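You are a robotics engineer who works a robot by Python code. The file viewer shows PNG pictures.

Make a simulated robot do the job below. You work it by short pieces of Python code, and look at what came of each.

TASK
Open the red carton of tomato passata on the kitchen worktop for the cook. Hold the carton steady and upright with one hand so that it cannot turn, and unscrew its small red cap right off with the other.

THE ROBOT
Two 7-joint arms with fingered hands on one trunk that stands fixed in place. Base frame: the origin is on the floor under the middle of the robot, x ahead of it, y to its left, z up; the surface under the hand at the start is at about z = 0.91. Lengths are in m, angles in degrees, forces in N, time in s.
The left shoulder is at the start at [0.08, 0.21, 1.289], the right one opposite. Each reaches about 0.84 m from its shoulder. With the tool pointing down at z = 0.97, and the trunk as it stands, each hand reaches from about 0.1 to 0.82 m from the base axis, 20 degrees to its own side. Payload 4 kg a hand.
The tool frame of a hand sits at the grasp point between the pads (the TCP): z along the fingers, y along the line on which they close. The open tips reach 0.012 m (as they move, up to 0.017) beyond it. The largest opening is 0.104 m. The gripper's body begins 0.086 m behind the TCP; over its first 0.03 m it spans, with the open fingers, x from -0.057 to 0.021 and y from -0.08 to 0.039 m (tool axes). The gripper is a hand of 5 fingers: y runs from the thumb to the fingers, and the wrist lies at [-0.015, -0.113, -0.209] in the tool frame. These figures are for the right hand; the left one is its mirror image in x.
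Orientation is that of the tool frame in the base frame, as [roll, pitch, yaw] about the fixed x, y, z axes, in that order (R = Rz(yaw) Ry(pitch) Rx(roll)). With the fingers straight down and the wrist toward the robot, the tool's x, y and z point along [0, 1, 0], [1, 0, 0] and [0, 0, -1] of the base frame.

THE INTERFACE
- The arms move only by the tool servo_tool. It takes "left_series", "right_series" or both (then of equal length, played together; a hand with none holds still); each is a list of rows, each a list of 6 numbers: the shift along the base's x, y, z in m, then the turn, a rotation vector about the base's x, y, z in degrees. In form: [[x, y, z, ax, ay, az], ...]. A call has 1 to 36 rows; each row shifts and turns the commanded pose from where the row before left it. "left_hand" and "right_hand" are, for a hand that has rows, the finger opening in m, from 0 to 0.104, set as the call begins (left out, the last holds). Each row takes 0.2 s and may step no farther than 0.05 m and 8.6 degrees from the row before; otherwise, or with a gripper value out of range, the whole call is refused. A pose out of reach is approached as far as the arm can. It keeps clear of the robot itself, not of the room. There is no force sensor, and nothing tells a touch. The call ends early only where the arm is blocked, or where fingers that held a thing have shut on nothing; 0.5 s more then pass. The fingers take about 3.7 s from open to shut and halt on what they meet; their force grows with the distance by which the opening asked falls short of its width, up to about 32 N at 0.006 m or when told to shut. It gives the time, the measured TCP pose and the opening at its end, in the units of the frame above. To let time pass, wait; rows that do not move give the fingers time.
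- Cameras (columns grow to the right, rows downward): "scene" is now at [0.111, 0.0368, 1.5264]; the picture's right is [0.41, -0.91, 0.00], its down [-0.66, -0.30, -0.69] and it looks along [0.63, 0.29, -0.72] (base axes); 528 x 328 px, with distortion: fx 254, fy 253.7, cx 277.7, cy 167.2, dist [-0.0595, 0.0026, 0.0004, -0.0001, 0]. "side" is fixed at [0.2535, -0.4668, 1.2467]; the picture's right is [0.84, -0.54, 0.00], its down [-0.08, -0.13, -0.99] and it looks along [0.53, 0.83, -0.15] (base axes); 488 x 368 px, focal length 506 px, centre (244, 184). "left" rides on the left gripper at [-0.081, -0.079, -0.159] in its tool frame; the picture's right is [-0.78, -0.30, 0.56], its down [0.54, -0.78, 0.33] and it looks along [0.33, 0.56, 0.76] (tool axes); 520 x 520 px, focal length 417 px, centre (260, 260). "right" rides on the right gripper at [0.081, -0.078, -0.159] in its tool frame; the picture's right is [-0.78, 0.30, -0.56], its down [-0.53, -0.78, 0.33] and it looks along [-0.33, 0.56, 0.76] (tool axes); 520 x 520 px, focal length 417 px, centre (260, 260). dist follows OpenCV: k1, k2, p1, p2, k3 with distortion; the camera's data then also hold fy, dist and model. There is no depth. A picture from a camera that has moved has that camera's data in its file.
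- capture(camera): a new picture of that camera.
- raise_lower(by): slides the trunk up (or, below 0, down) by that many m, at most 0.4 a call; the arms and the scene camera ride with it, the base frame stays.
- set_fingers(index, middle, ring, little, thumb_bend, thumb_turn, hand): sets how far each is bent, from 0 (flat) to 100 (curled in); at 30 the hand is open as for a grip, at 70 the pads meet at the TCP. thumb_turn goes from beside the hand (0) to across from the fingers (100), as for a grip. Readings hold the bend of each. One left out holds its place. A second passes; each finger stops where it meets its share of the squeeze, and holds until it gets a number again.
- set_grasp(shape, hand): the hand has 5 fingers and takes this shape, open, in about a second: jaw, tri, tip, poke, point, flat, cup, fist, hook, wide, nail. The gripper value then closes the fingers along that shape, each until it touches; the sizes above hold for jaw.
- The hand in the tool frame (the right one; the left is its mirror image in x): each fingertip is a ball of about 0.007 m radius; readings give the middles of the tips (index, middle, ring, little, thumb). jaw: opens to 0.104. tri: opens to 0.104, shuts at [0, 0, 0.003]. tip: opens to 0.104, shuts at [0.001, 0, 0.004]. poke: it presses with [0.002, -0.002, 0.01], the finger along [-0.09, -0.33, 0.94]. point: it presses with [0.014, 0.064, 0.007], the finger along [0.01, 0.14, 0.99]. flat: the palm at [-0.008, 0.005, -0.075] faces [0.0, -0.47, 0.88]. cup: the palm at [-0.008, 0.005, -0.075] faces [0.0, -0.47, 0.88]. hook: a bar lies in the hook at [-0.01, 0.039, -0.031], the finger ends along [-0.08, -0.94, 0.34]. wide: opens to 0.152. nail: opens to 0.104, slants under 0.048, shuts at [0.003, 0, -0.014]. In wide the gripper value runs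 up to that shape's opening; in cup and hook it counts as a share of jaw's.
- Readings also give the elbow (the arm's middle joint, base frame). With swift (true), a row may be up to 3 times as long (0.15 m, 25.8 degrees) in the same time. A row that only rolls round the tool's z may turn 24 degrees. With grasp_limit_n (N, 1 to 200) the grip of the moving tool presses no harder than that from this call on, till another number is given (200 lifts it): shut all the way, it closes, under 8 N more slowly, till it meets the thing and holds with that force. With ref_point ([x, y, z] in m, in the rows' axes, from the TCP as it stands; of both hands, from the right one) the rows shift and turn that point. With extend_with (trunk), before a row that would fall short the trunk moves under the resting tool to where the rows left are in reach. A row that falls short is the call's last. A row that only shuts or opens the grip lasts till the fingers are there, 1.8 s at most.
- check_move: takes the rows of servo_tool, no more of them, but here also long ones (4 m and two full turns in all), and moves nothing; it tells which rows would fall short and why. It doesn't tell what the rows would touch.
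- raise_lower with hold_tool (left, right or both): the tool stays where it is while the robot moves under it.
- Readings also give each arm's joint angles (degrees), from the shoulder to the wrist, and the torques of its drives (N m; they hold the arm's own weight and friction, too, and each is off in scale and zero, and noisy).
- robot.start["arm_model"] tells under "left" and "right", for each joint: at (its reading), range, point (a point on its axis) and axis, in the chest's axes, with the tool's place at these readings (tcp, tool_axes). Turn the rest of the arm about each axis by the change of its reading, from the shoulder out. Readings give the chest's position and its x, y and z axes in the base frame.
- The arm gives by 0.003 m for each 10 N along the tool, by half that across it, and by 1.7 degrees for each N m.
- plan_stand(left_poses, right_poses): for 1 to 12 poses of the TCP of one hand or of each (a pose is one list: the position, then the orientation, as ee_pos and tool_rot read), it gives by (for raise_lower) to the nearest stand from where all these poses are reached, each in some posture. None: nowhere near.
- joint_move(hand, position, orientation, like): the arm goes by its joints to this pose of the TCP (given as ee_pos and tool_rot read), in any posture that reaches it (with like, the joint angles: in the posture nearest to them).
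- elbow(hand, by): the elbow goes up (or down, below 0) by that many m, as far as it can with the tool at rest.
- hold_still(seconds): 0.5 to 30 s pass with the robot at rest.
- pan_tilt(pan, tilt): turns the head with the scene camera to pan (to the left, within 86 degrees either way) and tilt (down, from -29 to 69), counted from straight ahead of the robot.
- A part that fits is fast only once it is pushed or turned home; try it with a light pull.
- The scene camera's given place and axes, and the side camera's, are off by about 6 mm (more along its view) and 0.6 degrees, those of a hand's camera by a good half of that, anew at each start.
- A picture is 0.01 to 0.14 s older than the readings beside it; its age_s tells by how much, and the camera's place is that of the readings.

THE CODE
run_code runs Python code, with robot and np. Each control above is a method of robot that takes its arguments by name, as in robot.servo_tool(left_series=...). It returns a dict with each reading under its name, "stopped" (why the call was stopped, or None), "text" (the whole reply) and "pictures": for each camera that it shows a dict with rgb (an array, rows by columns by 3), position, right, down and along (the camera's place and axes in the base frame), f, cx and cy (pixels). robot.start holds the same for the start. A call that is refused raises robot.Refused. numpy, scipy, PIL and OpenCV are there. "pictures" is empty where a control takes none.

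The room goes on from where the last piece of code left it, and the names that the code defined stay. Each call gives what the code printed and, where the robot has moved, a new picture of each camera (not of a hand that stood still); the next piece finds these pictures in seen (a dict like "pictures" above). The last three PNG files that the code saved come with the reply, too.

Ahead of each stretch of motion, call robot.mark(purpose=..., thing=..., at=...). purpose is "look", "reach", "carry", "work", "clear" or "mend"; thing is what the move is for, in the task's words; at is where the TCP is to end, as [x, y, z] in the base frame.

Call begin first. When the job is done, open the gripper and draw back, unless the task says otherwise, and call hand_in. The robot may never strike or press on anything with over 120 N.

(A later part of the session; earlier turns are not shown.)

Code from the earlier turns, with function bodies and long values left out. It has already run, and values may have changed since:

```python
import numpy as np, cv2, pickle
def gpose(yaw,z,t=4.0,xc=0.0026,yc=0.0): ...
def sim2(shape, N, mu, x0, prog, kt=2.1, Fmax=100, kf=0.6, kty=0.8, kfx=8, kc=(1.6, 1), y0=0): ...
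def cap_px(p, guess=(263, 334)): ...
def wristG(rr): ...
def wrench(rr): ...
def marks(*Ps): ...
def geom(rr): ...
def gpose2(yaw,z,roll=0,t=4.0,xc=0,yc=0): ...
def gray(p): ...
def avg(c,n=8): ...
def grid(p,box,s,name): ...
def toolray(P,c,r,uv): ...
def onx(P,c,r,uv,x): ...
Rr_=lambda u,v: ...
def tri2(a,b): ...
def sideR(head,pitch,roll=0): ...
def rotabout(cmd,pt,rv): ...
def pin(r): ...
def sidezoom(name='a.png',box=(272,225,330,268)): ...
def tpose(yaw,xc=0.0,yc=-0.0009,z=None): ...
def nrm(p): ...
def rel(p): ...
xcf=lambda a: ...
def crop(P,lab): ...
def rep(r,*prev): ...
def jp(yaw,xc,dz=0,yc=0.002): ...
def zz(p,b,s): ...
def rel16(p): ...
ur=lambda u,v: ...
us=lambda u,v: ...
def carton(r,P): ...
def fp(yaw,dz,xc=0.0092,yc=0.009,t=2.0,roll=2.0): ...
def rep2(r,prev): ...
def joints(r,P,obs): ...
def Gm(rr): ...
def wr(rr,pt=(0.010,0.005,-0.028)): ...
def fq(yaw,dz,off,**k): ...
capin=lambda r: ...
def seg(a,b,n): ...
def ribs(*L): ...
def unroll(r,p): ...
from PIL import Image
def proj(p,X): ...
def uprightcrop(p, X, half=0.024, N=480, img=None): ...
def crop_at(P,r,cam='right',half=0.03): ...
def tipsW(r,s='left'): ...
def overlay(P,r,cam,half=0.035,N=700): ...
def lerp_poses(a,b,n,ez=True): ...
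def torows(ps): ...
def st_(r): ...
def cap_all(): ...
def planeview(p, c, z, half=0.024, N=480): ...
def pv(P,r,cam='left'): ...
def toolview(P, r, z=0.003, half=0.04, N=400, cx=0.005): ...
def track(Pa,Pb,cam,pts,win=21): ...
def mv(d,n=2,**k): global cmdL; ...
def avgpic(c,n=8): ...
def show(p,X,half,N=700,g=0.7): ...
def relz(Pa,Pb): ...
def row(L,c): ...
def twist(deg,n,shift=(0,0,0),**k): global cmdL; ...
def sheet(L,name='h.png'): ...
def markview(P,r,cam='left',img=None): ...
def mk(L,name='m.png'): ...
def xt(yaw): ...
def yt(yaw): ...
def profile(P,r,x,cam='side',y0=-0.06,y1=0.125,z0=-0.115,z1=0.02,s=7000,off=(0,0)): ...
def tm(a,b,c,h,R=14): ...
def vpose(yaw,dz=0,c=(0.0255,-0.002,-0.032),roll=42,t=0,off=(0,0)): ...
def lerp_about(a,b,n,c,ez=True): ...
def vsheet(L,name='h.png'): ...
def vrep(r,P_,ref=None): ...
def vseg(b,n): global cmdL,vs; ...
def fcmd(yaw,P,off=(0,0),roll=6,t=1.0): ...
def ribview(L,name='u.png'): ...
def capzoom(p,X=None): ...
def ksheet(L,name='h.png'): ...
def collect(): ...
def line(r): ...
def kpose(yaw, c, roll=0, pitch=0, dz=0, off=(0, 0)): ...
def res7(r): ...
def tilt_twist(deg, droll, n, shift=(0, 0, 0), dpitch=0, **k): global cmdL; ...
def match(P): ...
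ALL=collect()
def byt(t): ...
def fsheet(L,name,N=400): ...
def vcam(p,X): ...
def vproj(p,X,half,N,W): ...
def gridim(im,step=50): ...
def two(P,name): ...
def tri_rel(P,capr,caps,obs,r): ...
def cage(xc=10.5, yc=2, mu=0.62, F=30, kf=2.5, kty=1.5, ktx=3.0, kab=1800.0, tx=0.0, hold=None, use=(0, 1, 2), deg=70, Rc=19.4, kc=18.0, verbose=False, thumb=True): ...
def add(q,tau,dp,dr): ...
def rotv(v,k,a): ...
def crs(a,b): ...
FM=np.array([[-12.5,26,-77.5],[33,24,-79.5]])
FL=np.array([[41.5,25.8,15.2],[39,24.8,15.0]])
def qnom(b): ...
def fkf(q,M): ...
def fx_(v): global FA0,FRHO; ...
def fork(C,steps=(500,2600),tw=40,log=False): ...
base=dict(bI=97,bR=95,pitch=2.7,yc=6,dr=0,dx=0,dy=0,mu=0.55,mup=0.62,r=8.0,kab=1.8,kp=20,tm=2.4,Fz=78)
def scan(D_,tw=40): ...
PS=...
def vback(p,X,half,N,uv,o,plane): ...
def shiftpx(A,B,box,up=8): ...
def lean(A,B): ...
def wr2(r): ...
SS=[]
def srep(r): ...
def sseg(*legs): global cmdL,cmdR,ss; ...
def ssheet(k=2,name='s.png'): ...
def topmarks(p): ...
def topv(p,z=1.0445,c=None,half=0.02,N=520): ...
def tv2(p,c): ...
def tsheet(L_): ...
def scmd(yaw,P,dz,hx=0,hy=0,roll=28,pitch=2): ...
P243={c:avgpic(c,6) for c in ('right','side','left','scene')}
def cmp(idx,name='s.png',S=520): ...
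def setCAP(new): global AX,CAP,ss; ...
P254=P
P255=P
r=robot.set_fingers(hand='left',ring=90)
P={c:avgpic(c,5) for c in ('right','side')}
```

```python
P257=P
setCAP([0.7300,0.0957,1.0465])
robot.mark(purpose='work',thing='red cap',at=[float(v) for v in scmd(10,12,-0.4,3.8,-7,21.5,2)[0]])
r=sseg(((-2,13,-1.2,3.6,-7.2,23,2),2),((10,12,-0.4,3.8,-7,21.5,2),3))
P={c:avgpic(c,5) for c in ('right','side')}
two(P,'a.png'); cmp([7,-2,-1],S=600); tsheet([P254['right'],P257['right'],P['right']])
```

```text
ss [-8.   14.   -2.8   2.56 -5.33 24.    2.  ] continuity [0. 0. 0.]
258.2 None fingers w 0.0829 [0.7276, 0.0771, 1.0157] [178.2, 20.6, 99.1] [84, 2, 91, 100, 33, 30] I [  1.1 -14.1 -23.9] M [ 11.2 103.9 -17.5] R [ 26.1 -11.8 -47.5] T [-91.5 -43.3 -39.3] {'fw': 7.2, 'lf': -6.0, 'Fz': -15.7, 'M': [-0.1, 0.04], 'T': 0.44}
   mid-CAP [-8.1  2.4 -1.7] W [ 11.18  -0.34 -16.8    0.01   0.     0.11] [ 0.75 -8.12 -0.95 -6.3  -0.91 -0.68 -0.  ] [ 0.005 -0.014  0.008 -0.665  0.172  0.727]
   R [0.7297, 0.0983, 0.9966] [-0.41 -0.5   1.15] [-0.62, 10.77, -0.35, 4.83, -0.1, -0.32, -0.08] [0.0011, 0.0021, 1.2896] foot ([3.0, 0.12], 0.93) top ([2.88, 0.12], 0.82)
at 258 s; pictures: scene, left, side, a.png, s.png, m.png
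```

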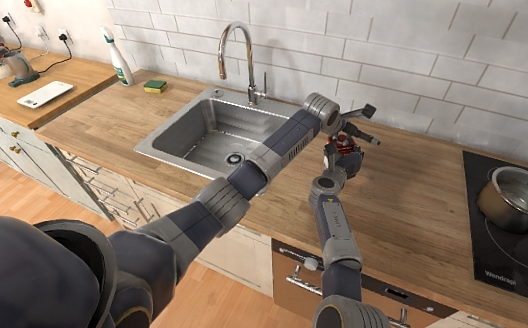

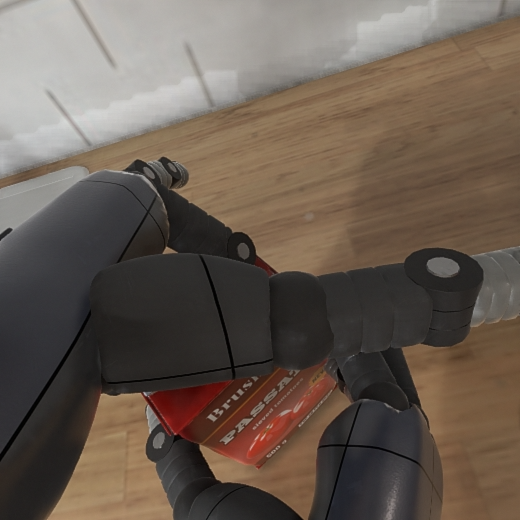

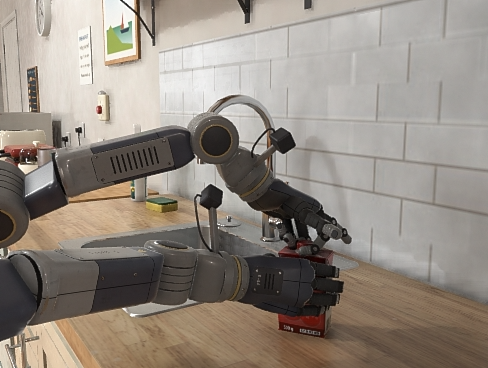

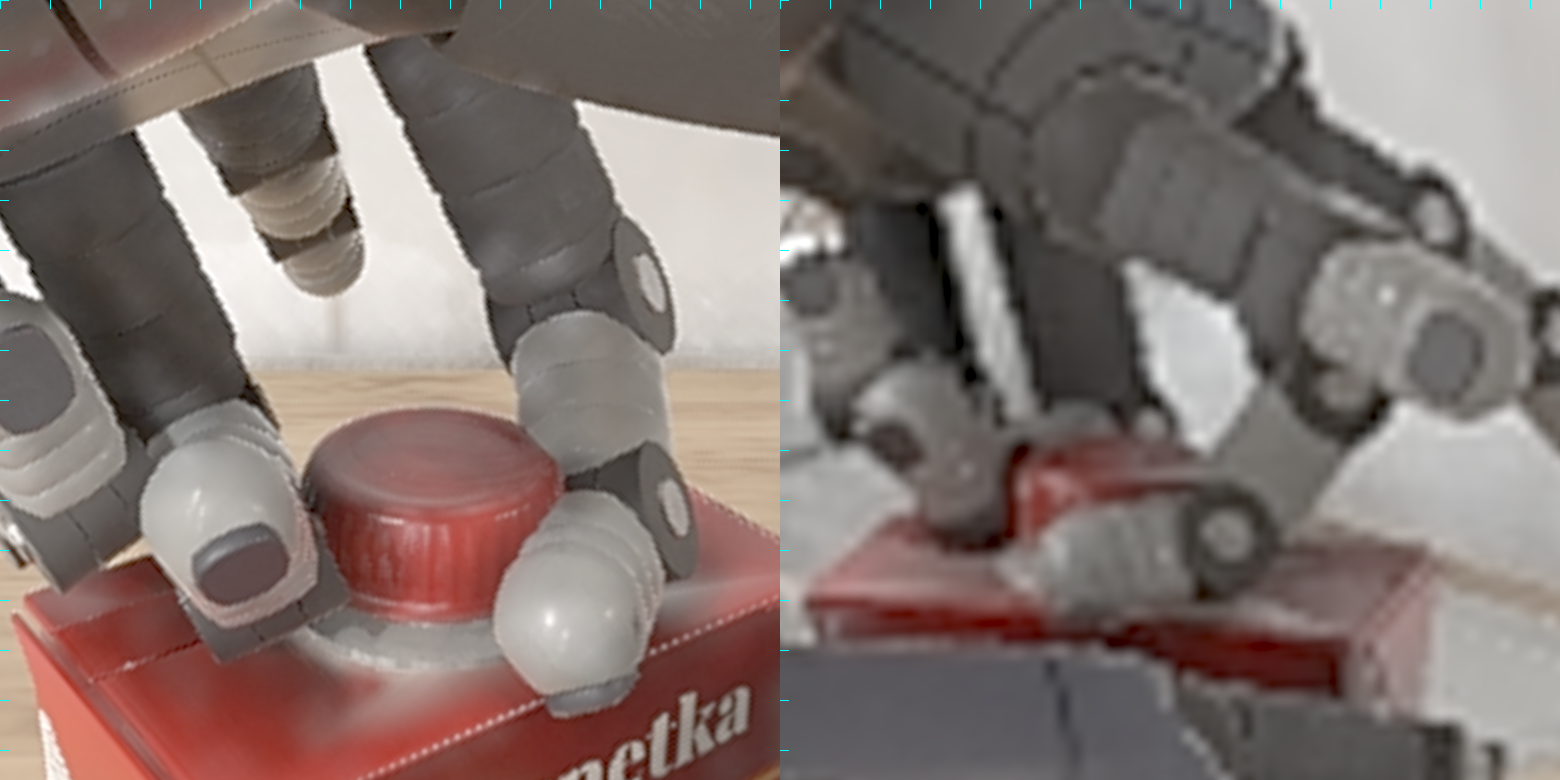

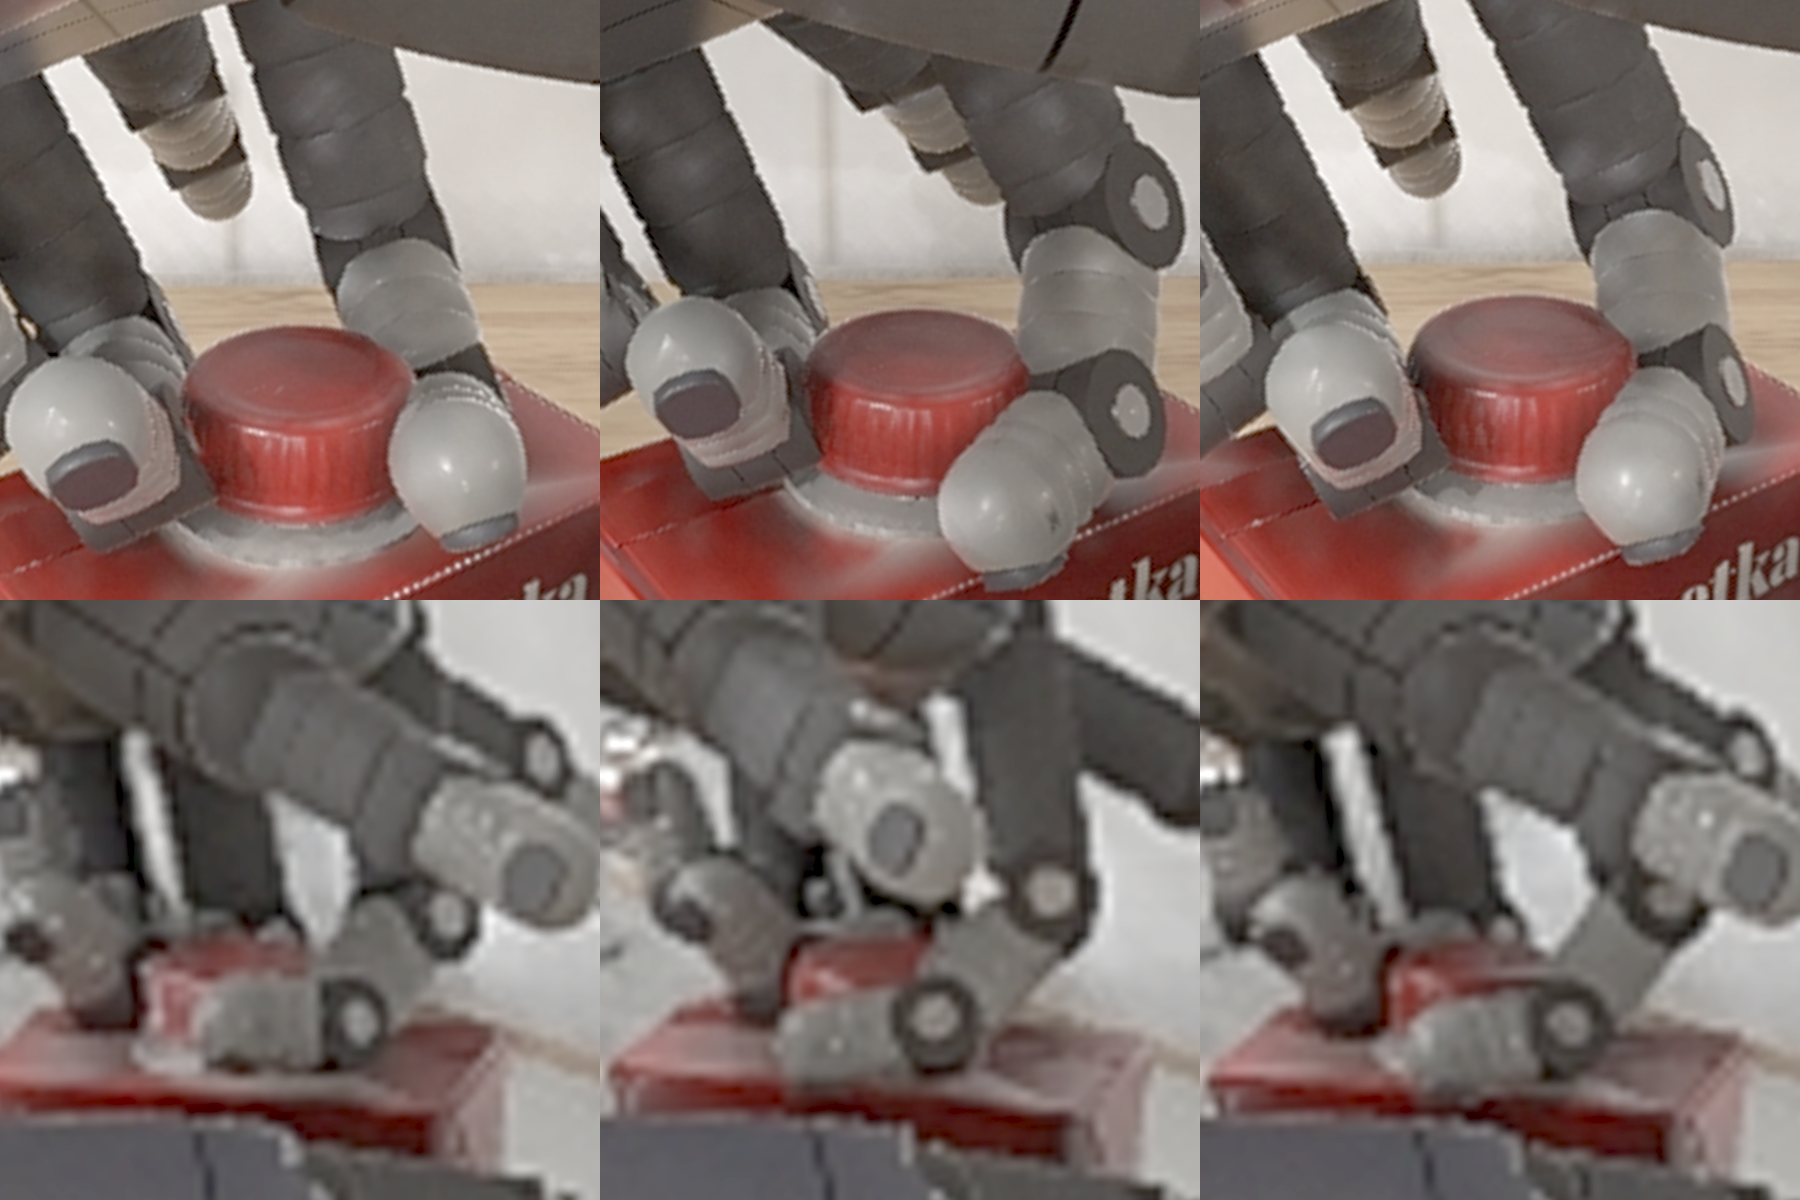

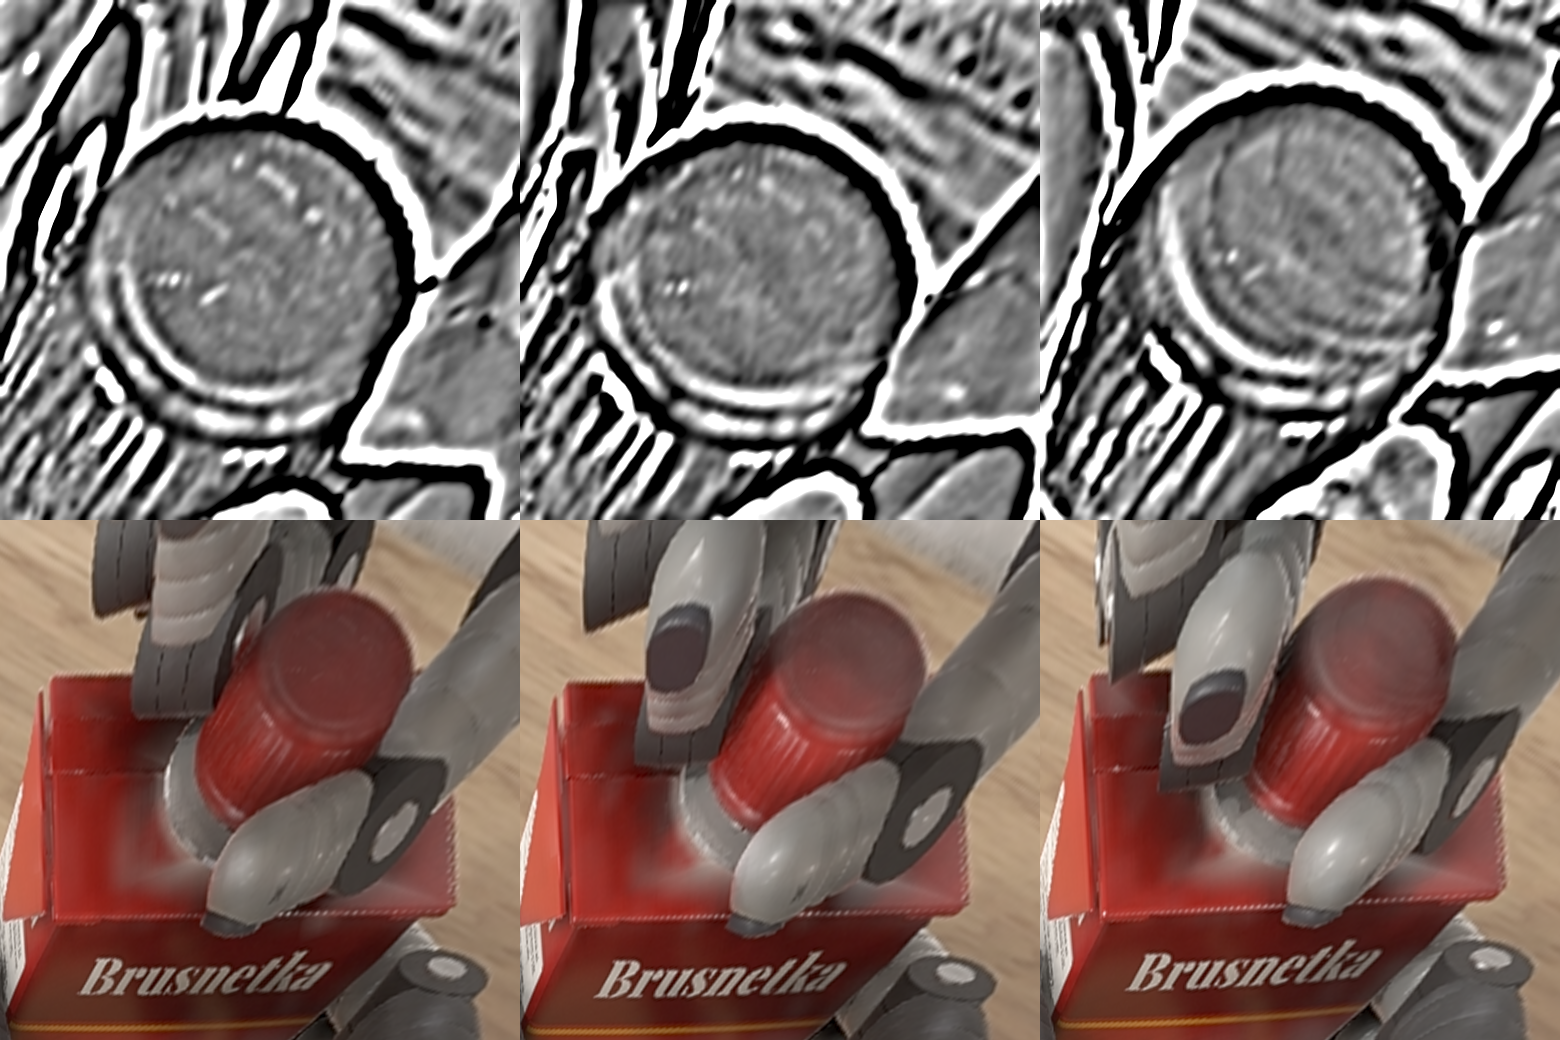

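```python
P258=P
robot.mark(purpose='mend',thing='red cap',at=[float(v) for v in scmd(-22,0,11,0.2,-0.5,28,2)[0]])
r=robot.set_fingers(hand='left',ring=100); st_(r); srep(r)
r=sseg(((2,3,1,2.0,-7.5,26,2),2),((-10,0,10,0.5,-7,28,2),3),((-22,0,11,0.2,-0.5,28,2),3))
P={c:avgpic(c,5) for c in ('right','side')}
two(P,'a.png'); cmp([11,-2,-1],S=600); tsheet([P243['right'],P258['right'],P['right']])
```

```text
259.5 None fingers w 0.0829 [0.7277, 0.0767, 1.0152] [178.2, 21.5, 99.2] [85, 2, 96, 100, 33, 30] I [  1.3 -14.5 -26. ] M [ 11.2 103.9 -17.5] R [ 24.5 -11.2 -57. ] T [-91.5 -43.3 -39.3] {'fw': 5.5, 'lf': -2.1, 'Fz': -12.6, 'M': [0.05, -0.03], 'T': 0.09}
   mid-CAP [-8.1  2.4 -2.6] W [  6.28   2.43 -13.31   0.04  -0.02  -0.4 ] [ 1.43 -7.68 -1.26 -4.52 -1.47 -1.   -0.43] [ 0.005 -0.014  0.009 -0.666  0.181  0.724]
   R [0.7296, 0.099, 0.9966] [-0.41 -0.5   1.05] [0.95, 11.02, -0.16, 4.23, -0.2, -0.64, -0.02] [0.002, 0.0011, 1.2897] foot ([2.38, 0.0], 0.9) top ([2.38, 0.0], 0.8)
261.6 None fingers w 0.0838 [0.7224, 0.0715, 1.0317] [177.5, 27.6, 67.0] [87, 2, 100, 100, 33, 30] I [  3.1 -16.8 -28.7] M [ 11.2 103.9 -17.5] R [ 23.1 -11.  -68.3] T [-91.5 -43.3 -39.3] {'fw': -1.1, 'lf': -0.0, 'Fz': 0.8, 'M': [-0.04, -0.01], 'T': 0.27}
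   mid-CAP [-0.4 -0.1 11.4] W [-0.47 -0.25 -0.35 -0.   -0.   -0.  ] [-0.11 -0.71 -0.29  0.25  0.07 -0.08 -0.  ] [-0.003 -0.014  0.01  -0.45   0.576  0.682]
   R [0.7265, 0.0992, 0.9972] [-0.39 -0.36  0.73] [0.98, 11.24, -0.23, 4.65, -0.21, 0.01, -0.13] [0.0028, 0.0007, 1.2894] foot ([1.12, 0.38], 0.88) top ([2.0, 0.0], 0.97)
at 262 s; pictures: scene, left, side, a.png, s.png, m.png
```

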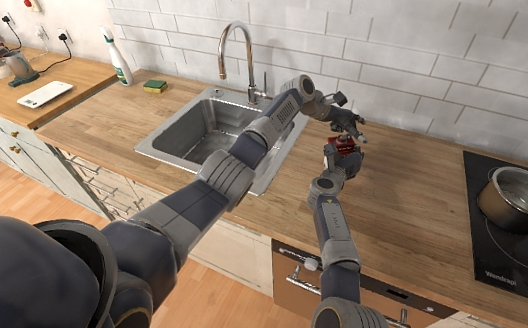

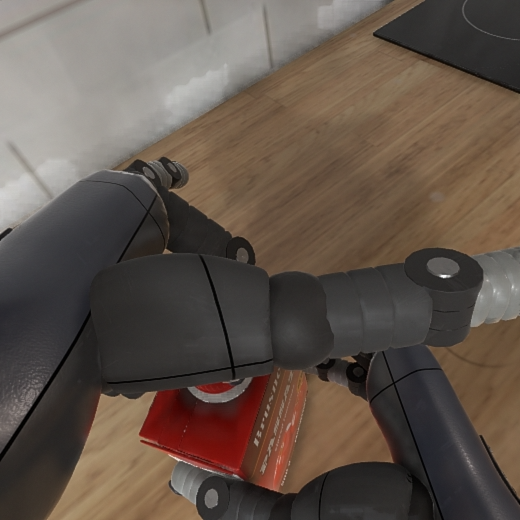

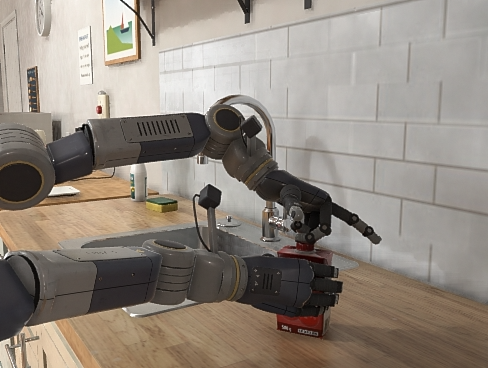

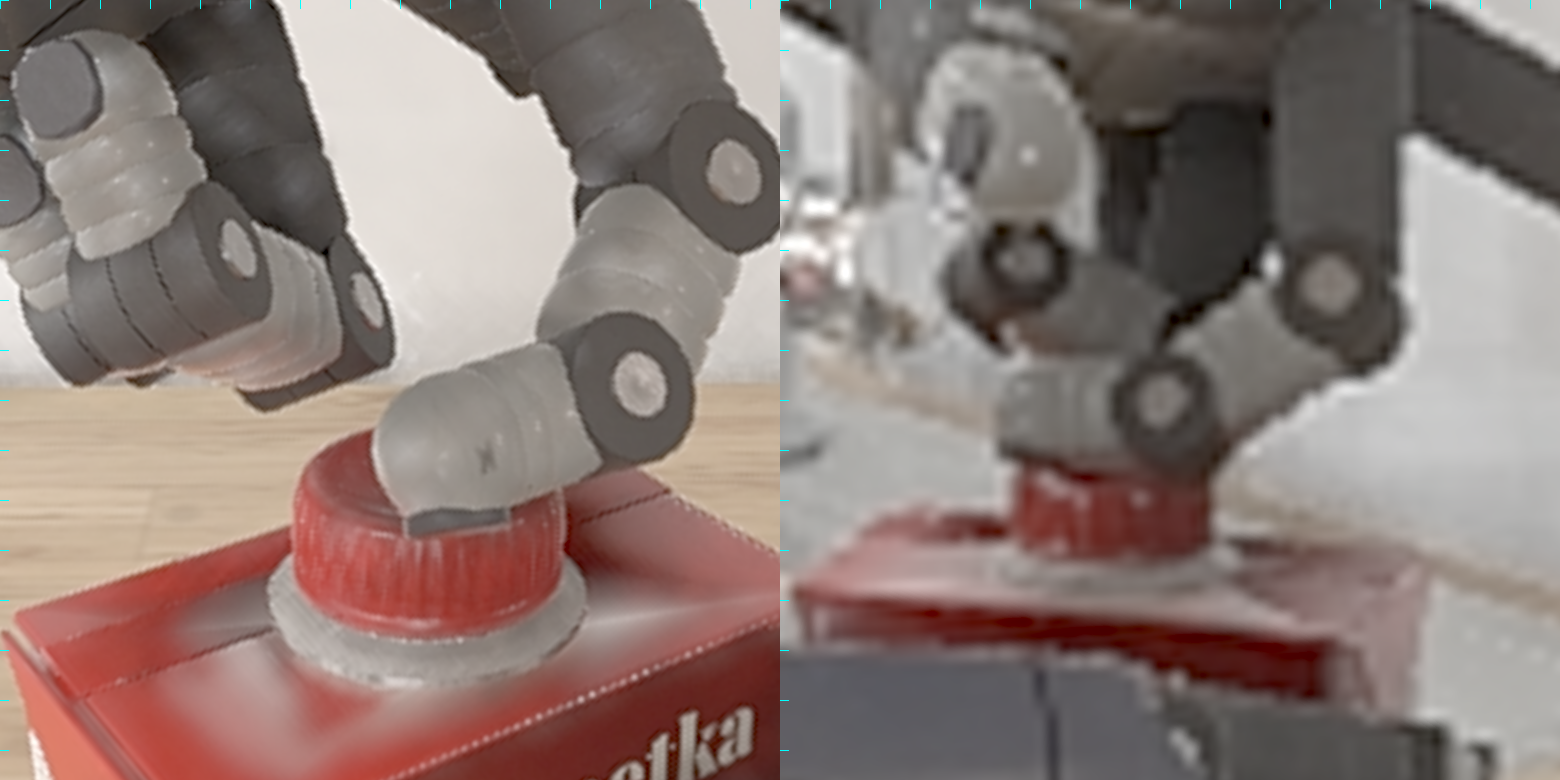

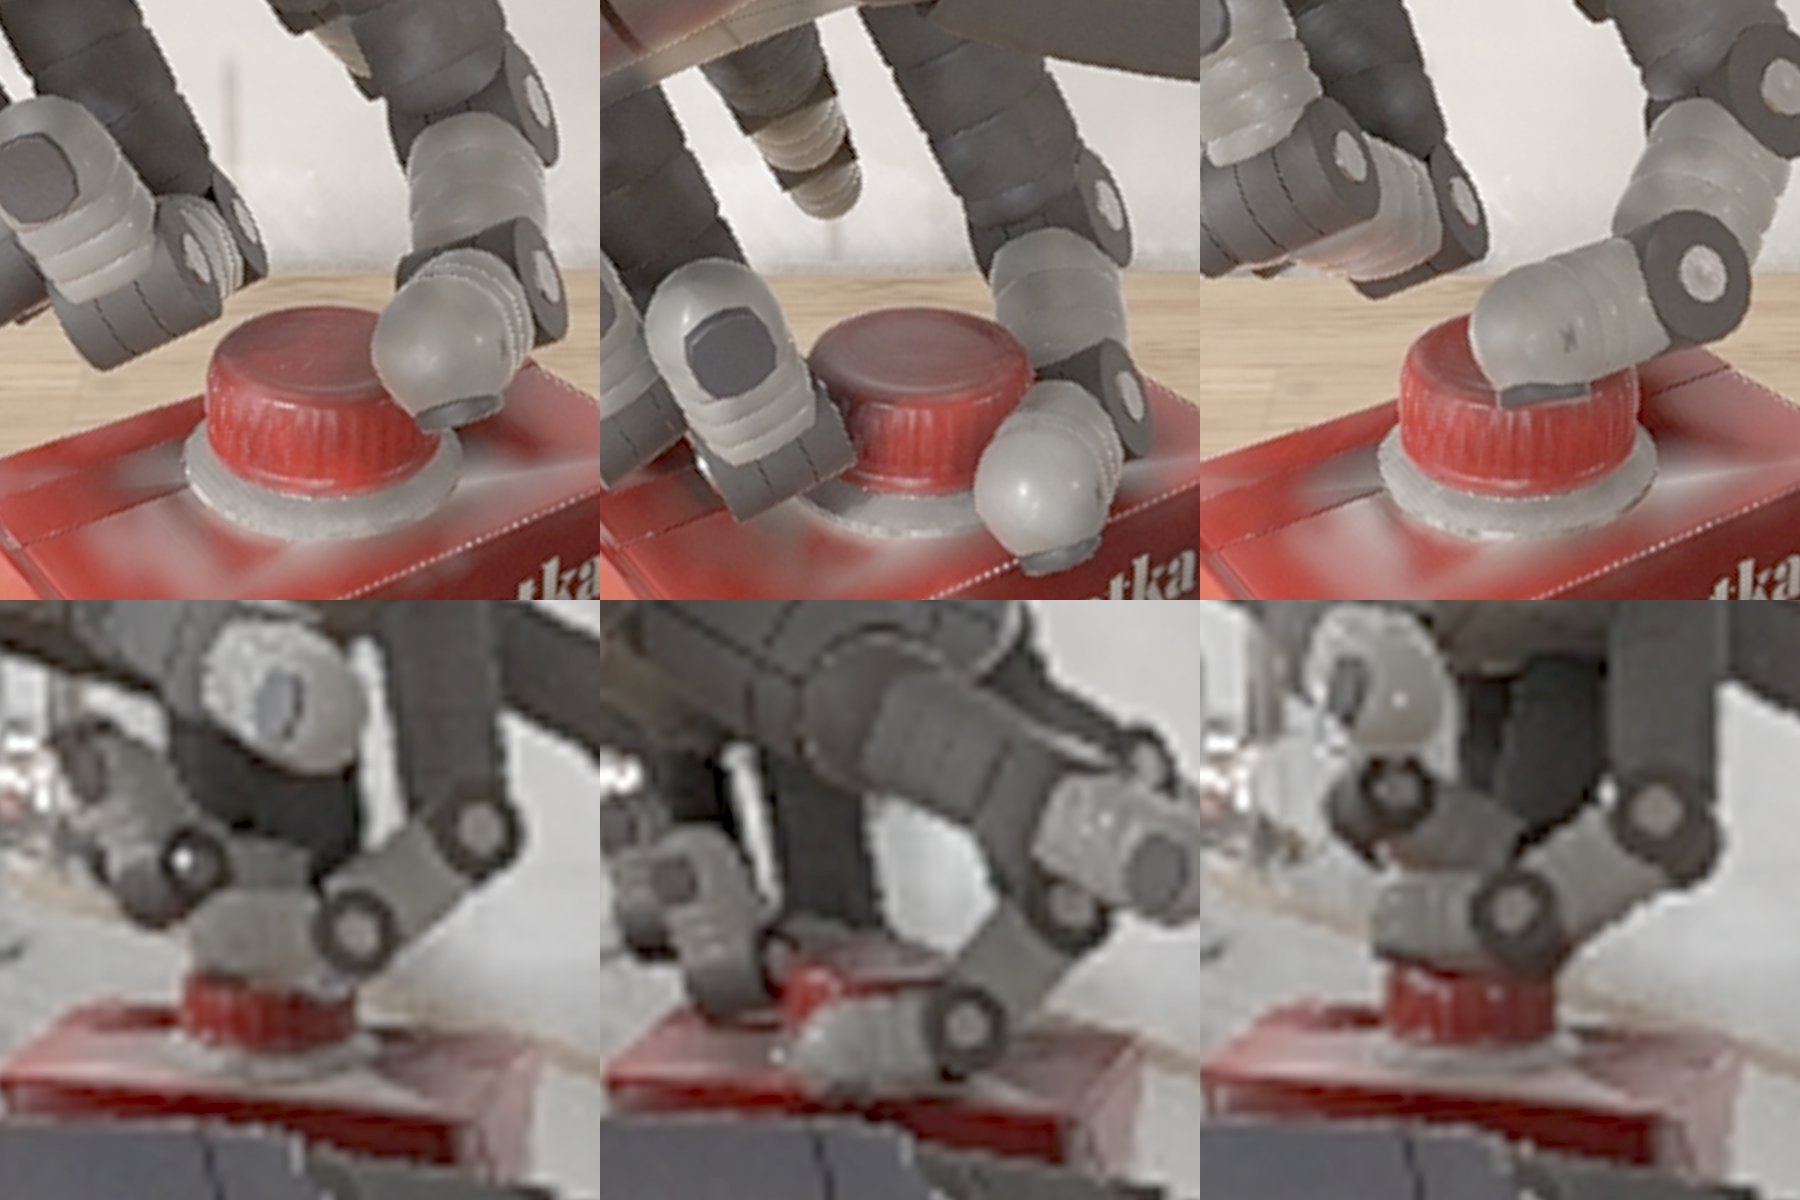

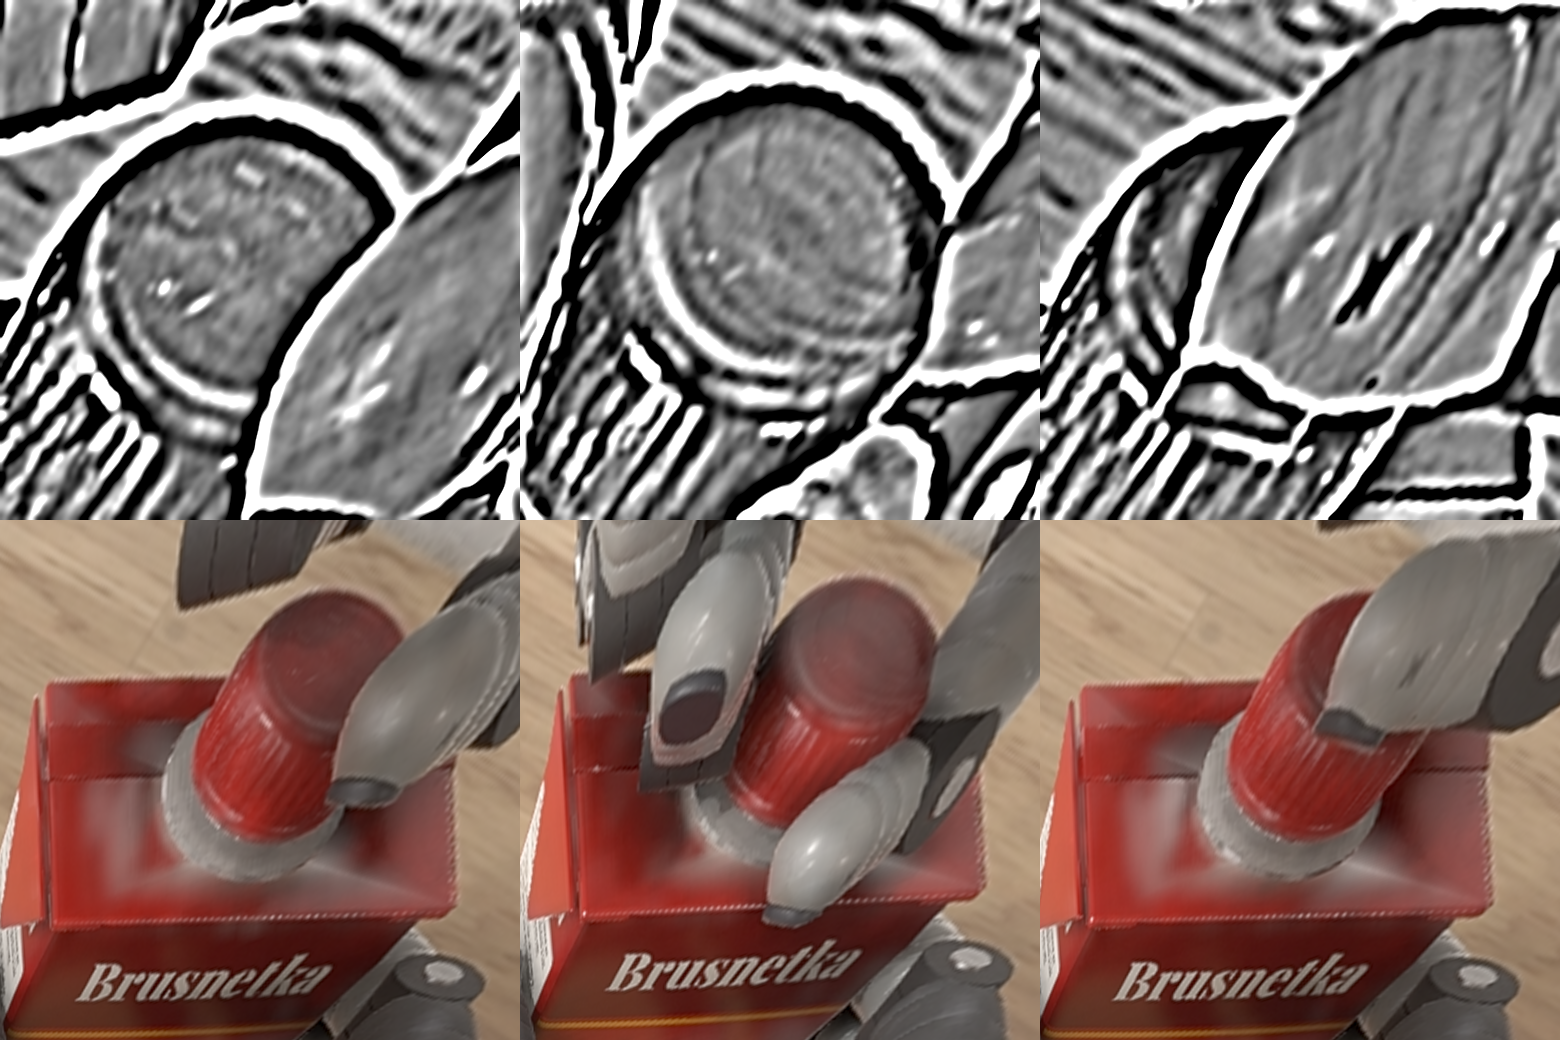

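```python
P262=P
print(SS[-2][0]['text']); print(SS[-1][0].keys())
print(type(ALL),len(ALL)); 
for nm in ('r219','rH'):
    r_=globals()[nm]; print(nm,r_['time'],r_['left_bend'],np.array(r_['left_fingertips'])*1000)
import linecache
ks=[k for k in linecache.cache if 'site-packages' not in k and 'lib/python' not in k]; print(len(ks),ks[-5:])
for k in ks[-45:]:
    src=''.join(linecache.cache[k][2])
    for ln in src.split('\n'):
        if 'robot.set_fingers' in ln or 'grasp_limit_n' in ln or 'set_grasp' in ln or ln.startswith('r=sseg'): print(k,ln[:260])
```

```text
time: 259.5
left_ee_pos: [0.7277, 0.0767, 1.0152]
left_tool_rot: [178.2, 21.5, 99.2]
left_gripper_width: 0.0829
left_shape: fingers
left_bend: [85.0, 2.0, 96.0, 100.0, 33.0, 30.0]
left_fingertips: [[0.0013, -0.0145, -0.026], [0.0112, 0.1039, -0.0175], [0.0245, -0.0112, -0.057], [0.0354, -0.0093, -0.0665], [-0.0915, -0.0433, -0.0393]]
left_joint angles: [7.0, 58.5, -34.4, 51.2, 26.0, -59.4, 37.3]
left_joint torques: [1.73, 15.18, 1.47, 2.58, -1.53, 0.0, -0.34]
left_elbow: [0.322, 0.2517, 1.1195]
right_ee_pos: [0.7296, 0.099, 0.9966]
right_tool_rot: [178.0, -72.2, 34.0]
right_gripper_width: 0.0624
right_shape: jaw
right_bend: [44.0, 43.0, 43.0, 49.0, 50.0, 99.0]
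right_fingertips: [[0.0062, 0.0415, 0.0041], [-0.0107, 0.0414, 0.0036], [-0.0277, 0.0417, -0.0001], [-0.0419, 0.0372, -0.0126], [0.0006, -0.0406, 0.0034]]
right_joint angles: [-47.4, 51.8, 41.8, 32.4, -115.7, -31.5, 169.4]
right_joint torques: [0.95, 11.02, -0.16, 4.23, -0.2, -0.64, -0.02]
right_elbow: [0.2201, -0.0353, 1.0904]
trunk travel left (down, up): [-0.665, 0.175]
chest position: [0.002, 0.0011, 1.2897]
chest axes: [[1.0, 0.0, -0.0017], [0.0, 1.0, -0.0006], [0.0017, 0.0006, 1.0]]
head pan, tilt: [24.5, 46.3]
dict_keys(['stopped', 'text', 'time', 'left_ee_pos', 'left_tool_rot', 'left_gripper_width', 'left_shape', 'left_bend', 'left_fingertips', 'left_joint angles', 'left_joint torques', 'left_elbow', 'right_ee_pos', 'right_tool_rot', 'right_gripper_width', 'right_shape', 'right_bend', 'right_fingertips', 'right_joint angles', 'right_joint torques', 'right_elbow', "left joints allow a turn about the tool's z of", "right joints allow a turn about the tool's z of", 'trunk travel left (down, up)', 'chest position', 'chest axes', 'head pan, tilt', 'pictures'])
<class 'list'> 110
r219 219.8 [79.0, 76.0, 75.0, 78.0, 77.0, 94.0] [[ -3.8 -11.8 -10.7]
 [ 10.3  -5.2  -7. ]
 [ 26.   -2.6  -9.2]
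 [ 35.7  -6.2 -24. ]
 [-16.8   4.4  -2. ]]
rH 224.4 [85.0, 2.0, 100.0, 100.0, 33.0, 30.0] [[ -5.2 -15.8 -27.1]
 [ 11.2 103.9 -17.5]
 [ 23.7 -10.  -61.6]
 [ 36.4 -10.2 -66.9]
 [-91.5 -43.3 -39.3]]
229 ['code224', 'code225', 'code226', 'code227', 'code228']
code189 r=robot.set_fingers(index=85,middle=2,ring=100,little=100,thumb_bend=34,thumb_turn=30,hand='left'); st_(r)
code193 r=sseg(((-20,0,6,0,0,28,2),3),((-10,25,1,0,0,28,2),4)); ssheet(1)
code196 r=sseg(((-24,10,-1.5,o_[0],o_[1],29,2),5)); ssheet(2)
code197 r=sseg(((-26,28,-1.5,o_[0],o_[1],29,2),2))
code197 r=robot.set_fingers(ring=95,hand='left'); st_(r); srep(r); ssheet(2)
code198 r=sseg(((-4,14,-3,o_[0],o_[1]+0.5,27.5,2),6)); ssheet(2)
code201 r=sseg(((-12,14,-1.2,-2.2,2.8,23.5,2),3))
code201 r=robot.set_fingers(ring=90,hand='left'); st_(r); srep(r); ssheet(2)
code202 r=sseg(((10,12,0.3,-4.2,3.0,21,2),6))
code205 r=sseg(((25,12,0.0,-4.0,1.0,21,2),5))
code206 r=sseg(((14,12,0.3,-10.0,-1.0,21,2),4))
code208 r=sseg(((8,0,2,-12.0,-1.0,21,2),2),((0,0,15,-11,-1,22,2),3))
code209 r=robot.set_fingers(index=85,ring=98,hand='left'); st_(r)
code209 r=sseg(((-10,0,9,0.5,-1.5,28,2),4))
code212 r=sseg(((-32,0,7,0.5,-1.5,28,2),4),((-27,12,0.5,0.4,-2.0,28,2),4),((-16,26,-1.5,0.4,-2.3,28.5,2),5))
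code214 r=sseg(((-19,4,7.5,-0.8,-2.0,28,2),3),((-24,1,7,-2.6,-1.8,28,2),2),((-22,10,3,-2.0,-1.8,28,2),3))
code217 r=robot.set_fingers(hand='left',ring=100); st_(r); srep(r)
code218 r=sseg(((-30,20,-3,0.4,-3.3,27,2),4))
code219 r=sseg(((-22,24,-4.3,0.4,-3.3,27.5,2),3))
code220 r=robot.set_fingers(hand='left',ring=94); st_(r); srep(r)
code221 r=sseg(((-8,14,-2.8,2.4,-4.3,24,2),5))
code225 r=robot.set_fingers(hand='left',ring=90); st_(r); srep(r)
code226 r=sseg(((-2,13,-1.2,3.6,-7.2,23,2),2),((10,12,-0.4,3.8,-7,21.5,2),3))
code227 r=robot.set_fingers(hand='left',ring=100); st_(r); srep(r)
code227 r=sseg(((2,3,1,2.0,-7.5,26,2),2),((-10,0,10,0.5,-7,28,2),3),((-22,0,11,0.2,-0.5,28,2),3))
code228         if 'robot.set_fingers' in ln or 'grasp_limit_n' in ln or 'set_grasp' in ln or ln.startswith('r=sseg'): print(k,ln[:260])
at 262 s; pictures: none, as the robot has not moved
```

```python
r=robot.set_fingers(hand='left',index=84,ring=99.5); st_(r); srep(r); print(np.array(r['left_fingertips'])*1000)
P={c:avgpic(c,5) for c in ('right','side')}
two(P,'a.png'); tsheet([P243['right'],P['right']])
```

```text
262.9 None fingers w 0.0767 [0.7237, 0.0731, 1.0313] [177.7, 27.6, 67.1] [87, 2, 99, 100, 33, 30] I [ -3.3 -19.6 -30.3] M [ 11.2 103.9 -17.5] R [ 24.4 -10.3 -61.3] T [-91.5 -43.3 -39.3] {'fw': -0.7, 'lf': -0.2, 'Fz': 1.3, 'M': [-0.11, -0.0], 'T': 0.03}
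   mid-CAP [ 1.   1.5 11. ] W [ 0.07 -0.31 -0.02 -0.02 -0.   -0.19] [-0.25 -0.61  0.36  0.09  0.29 -0.07 -0.12] [-0.003 -0.014  0.01  -0.45   0.575  0.683]
   R [0.7268, 0.0989, 0.9973] [-0.31 -0.31  0.72] [0.91, 10.91, -0.55, 4.31, -0.29, 0.03, -0.08] [0.0029, 0.0007, 1.2894] foot ([2.0, 0.62], 0.91) top ([2.0, 0.12], 0.97)
[[ -3.3 -19.6 -30.3]
 [ 11.2 103.9 -17.5]
 [ 24.4 -10.3 -61.3]
 [ 35.4  -9.3 -66.5]
 [-91.5 -43.3 -39.3]]
at 263 s; pictures: scene, left, side, a.png, m.png
```

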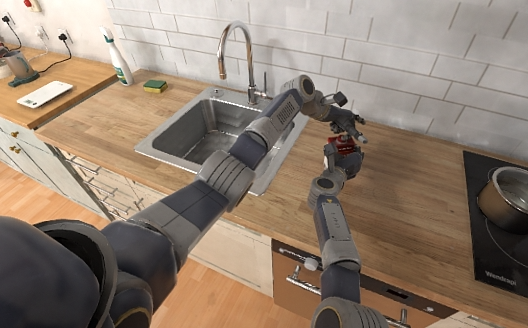

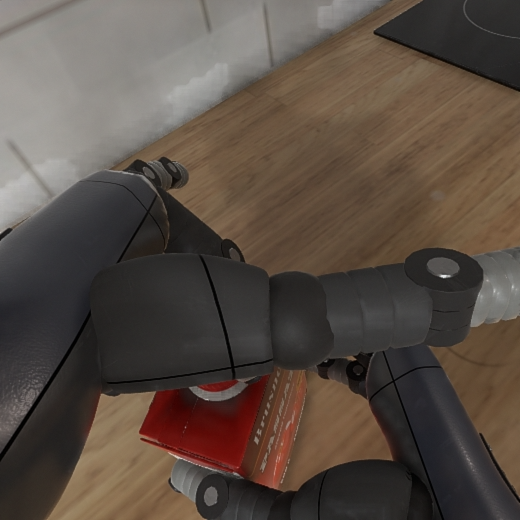

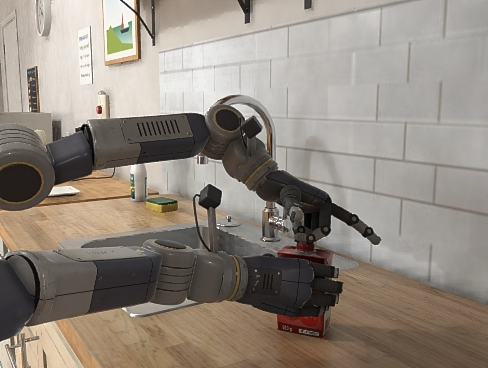

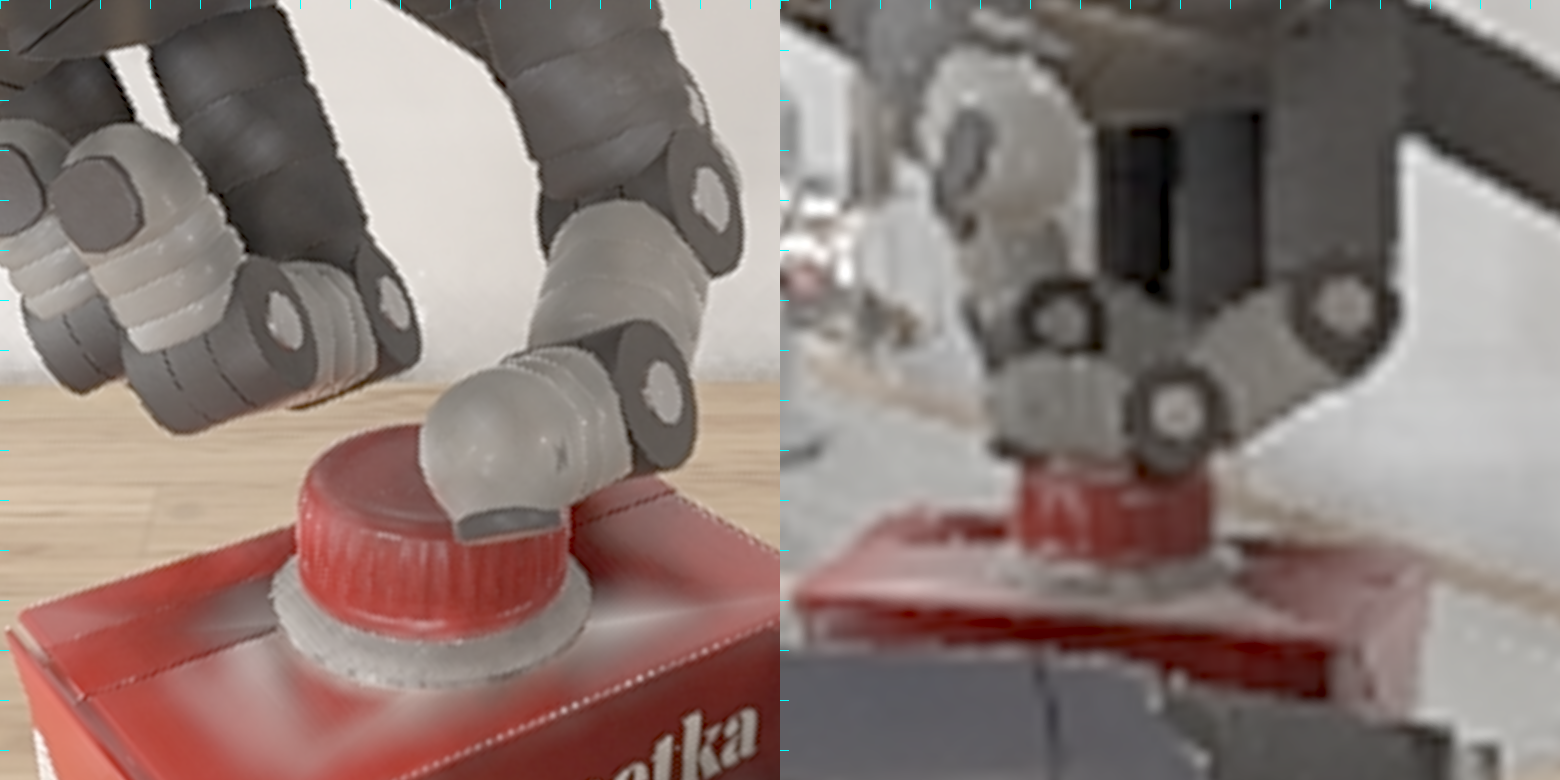

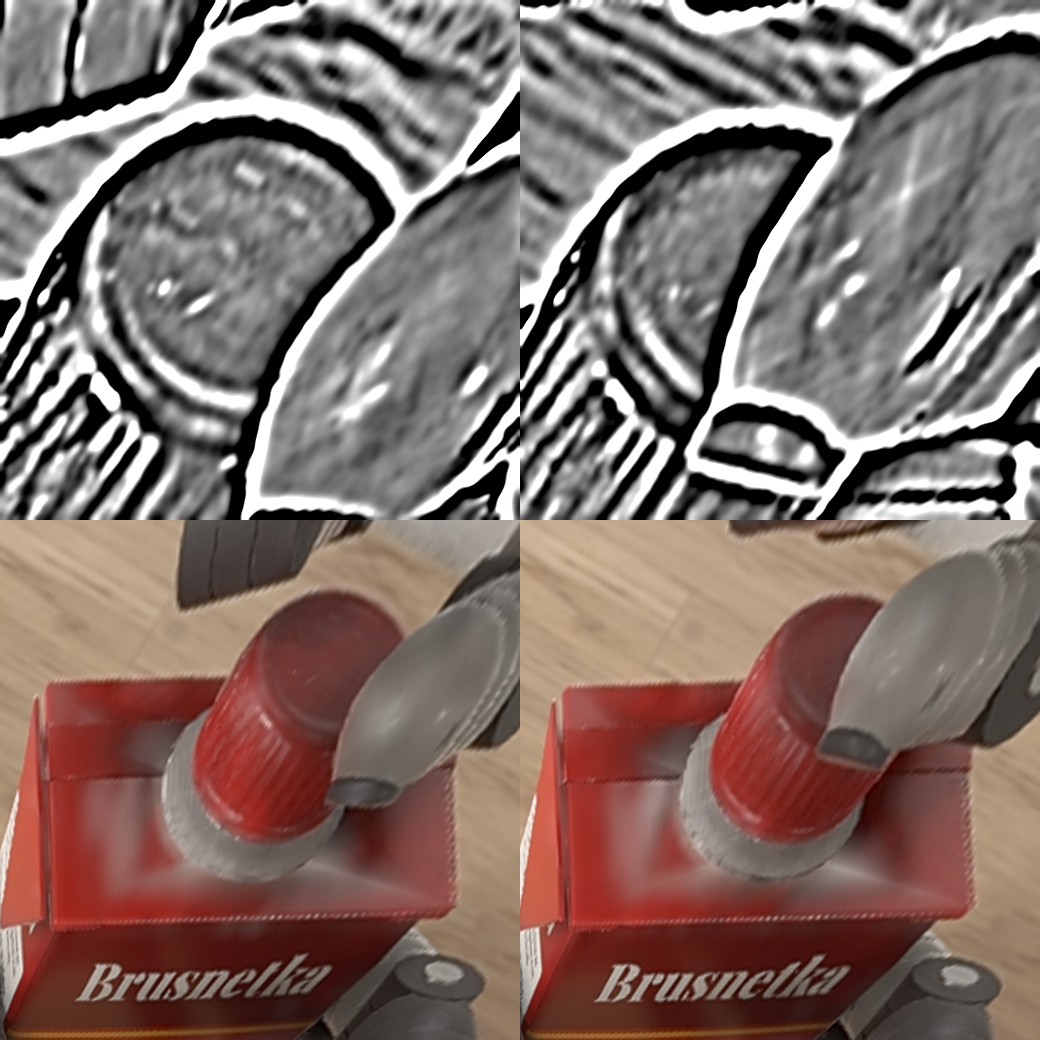

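```python
robot.mark(purpose='reach',thing='red cap',at=[float(v) for v in scmd(-15,0,13.5,-1.2,-1.5,28,2)[0]])
r=sseg(((-15,0,13.5,-1.2,-1.5,28,2),2))
r=robot.set_fingers(hand='left',index=83.5); st_(r); srep(r)
P={c:avgpic(c,5) for c in ('right','side')}
two(P,'a.png')
```

```text
263.7 None fingers w 0.0784 [0.7247, 0.0715, 1.0326] [177.6, 27.9, 74.2] [84, 2, 99, 100, 33, 30] I [ -3.6 -14.6 -23.4] M [ 11.2 103.9 -17.5] R [ 24.4 -10.3 -61.3] T [-91.5 -43.3 -39.3] {'fw': -1.0, 'lf': 0.1, 'Fz': 1.3, 'M': [-0.06, 0.01], 'T': 0.19}
   mid-CAP [-1.   0.7 12.2] W [-0.26 -0.11  0.14 -0.01  0.   -0.05] [-0.09  0.02 -0.09  0.01  0.15 -0.05 -0.03] [-0.001 -0.014  0.01  -0.516  0.517  0.683]
   R [0.7267, 0.0989, 0.9972] [-0.39 -0.36  0.73] [0.76, 11.45, -0.46, 4.32, -0.19, 0.07, -0.15] [0.0029, 0.0006, 1.2894] foot ([2.0, 0.75], 0.91) top ([2.0, 0.25], 0.97)
264.6 None fingers w 0.0785 [0.7249, 0.0713, 1.0327] [177.6, 27.9, 74.1] [83, 2, 99, 100, 33, 30] I [ -3.8 -15.1 -21.1] M [ 11.2 103.9 -17.5] R [ 24.4 -10.3 -61.3] T [-91.5 -43.3 -39.3] {'fw': -1.0, 'lf': 0.3, 'Fz': 1.6, 'M': [-0.08, -0.0], 'T': 0.12}
   mid-CAP [-0.8  0.5 12.3] W [-0.51  0.1   0.36 -0.01 -0.   -0.11] [-0.01 -0.42  0.19  0.3   0.18 -0.05 -0.07] [-0.001 -0.014  0.01  -0.517  0.518  0.681]
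   R [0.7269, 0.0988, 0.9973] [-0.39 -0.36  0.73] [0.66, 10.96, -0.66, 4.06, -0.18, 0.04, -0.1] [0.003, 0.0006, 1.2894] foot ([2.0, 0.75], 0.93) top ([2.25, 0.38], 0.96)
at 265 s; pictures: scene, left, side, a.png
```

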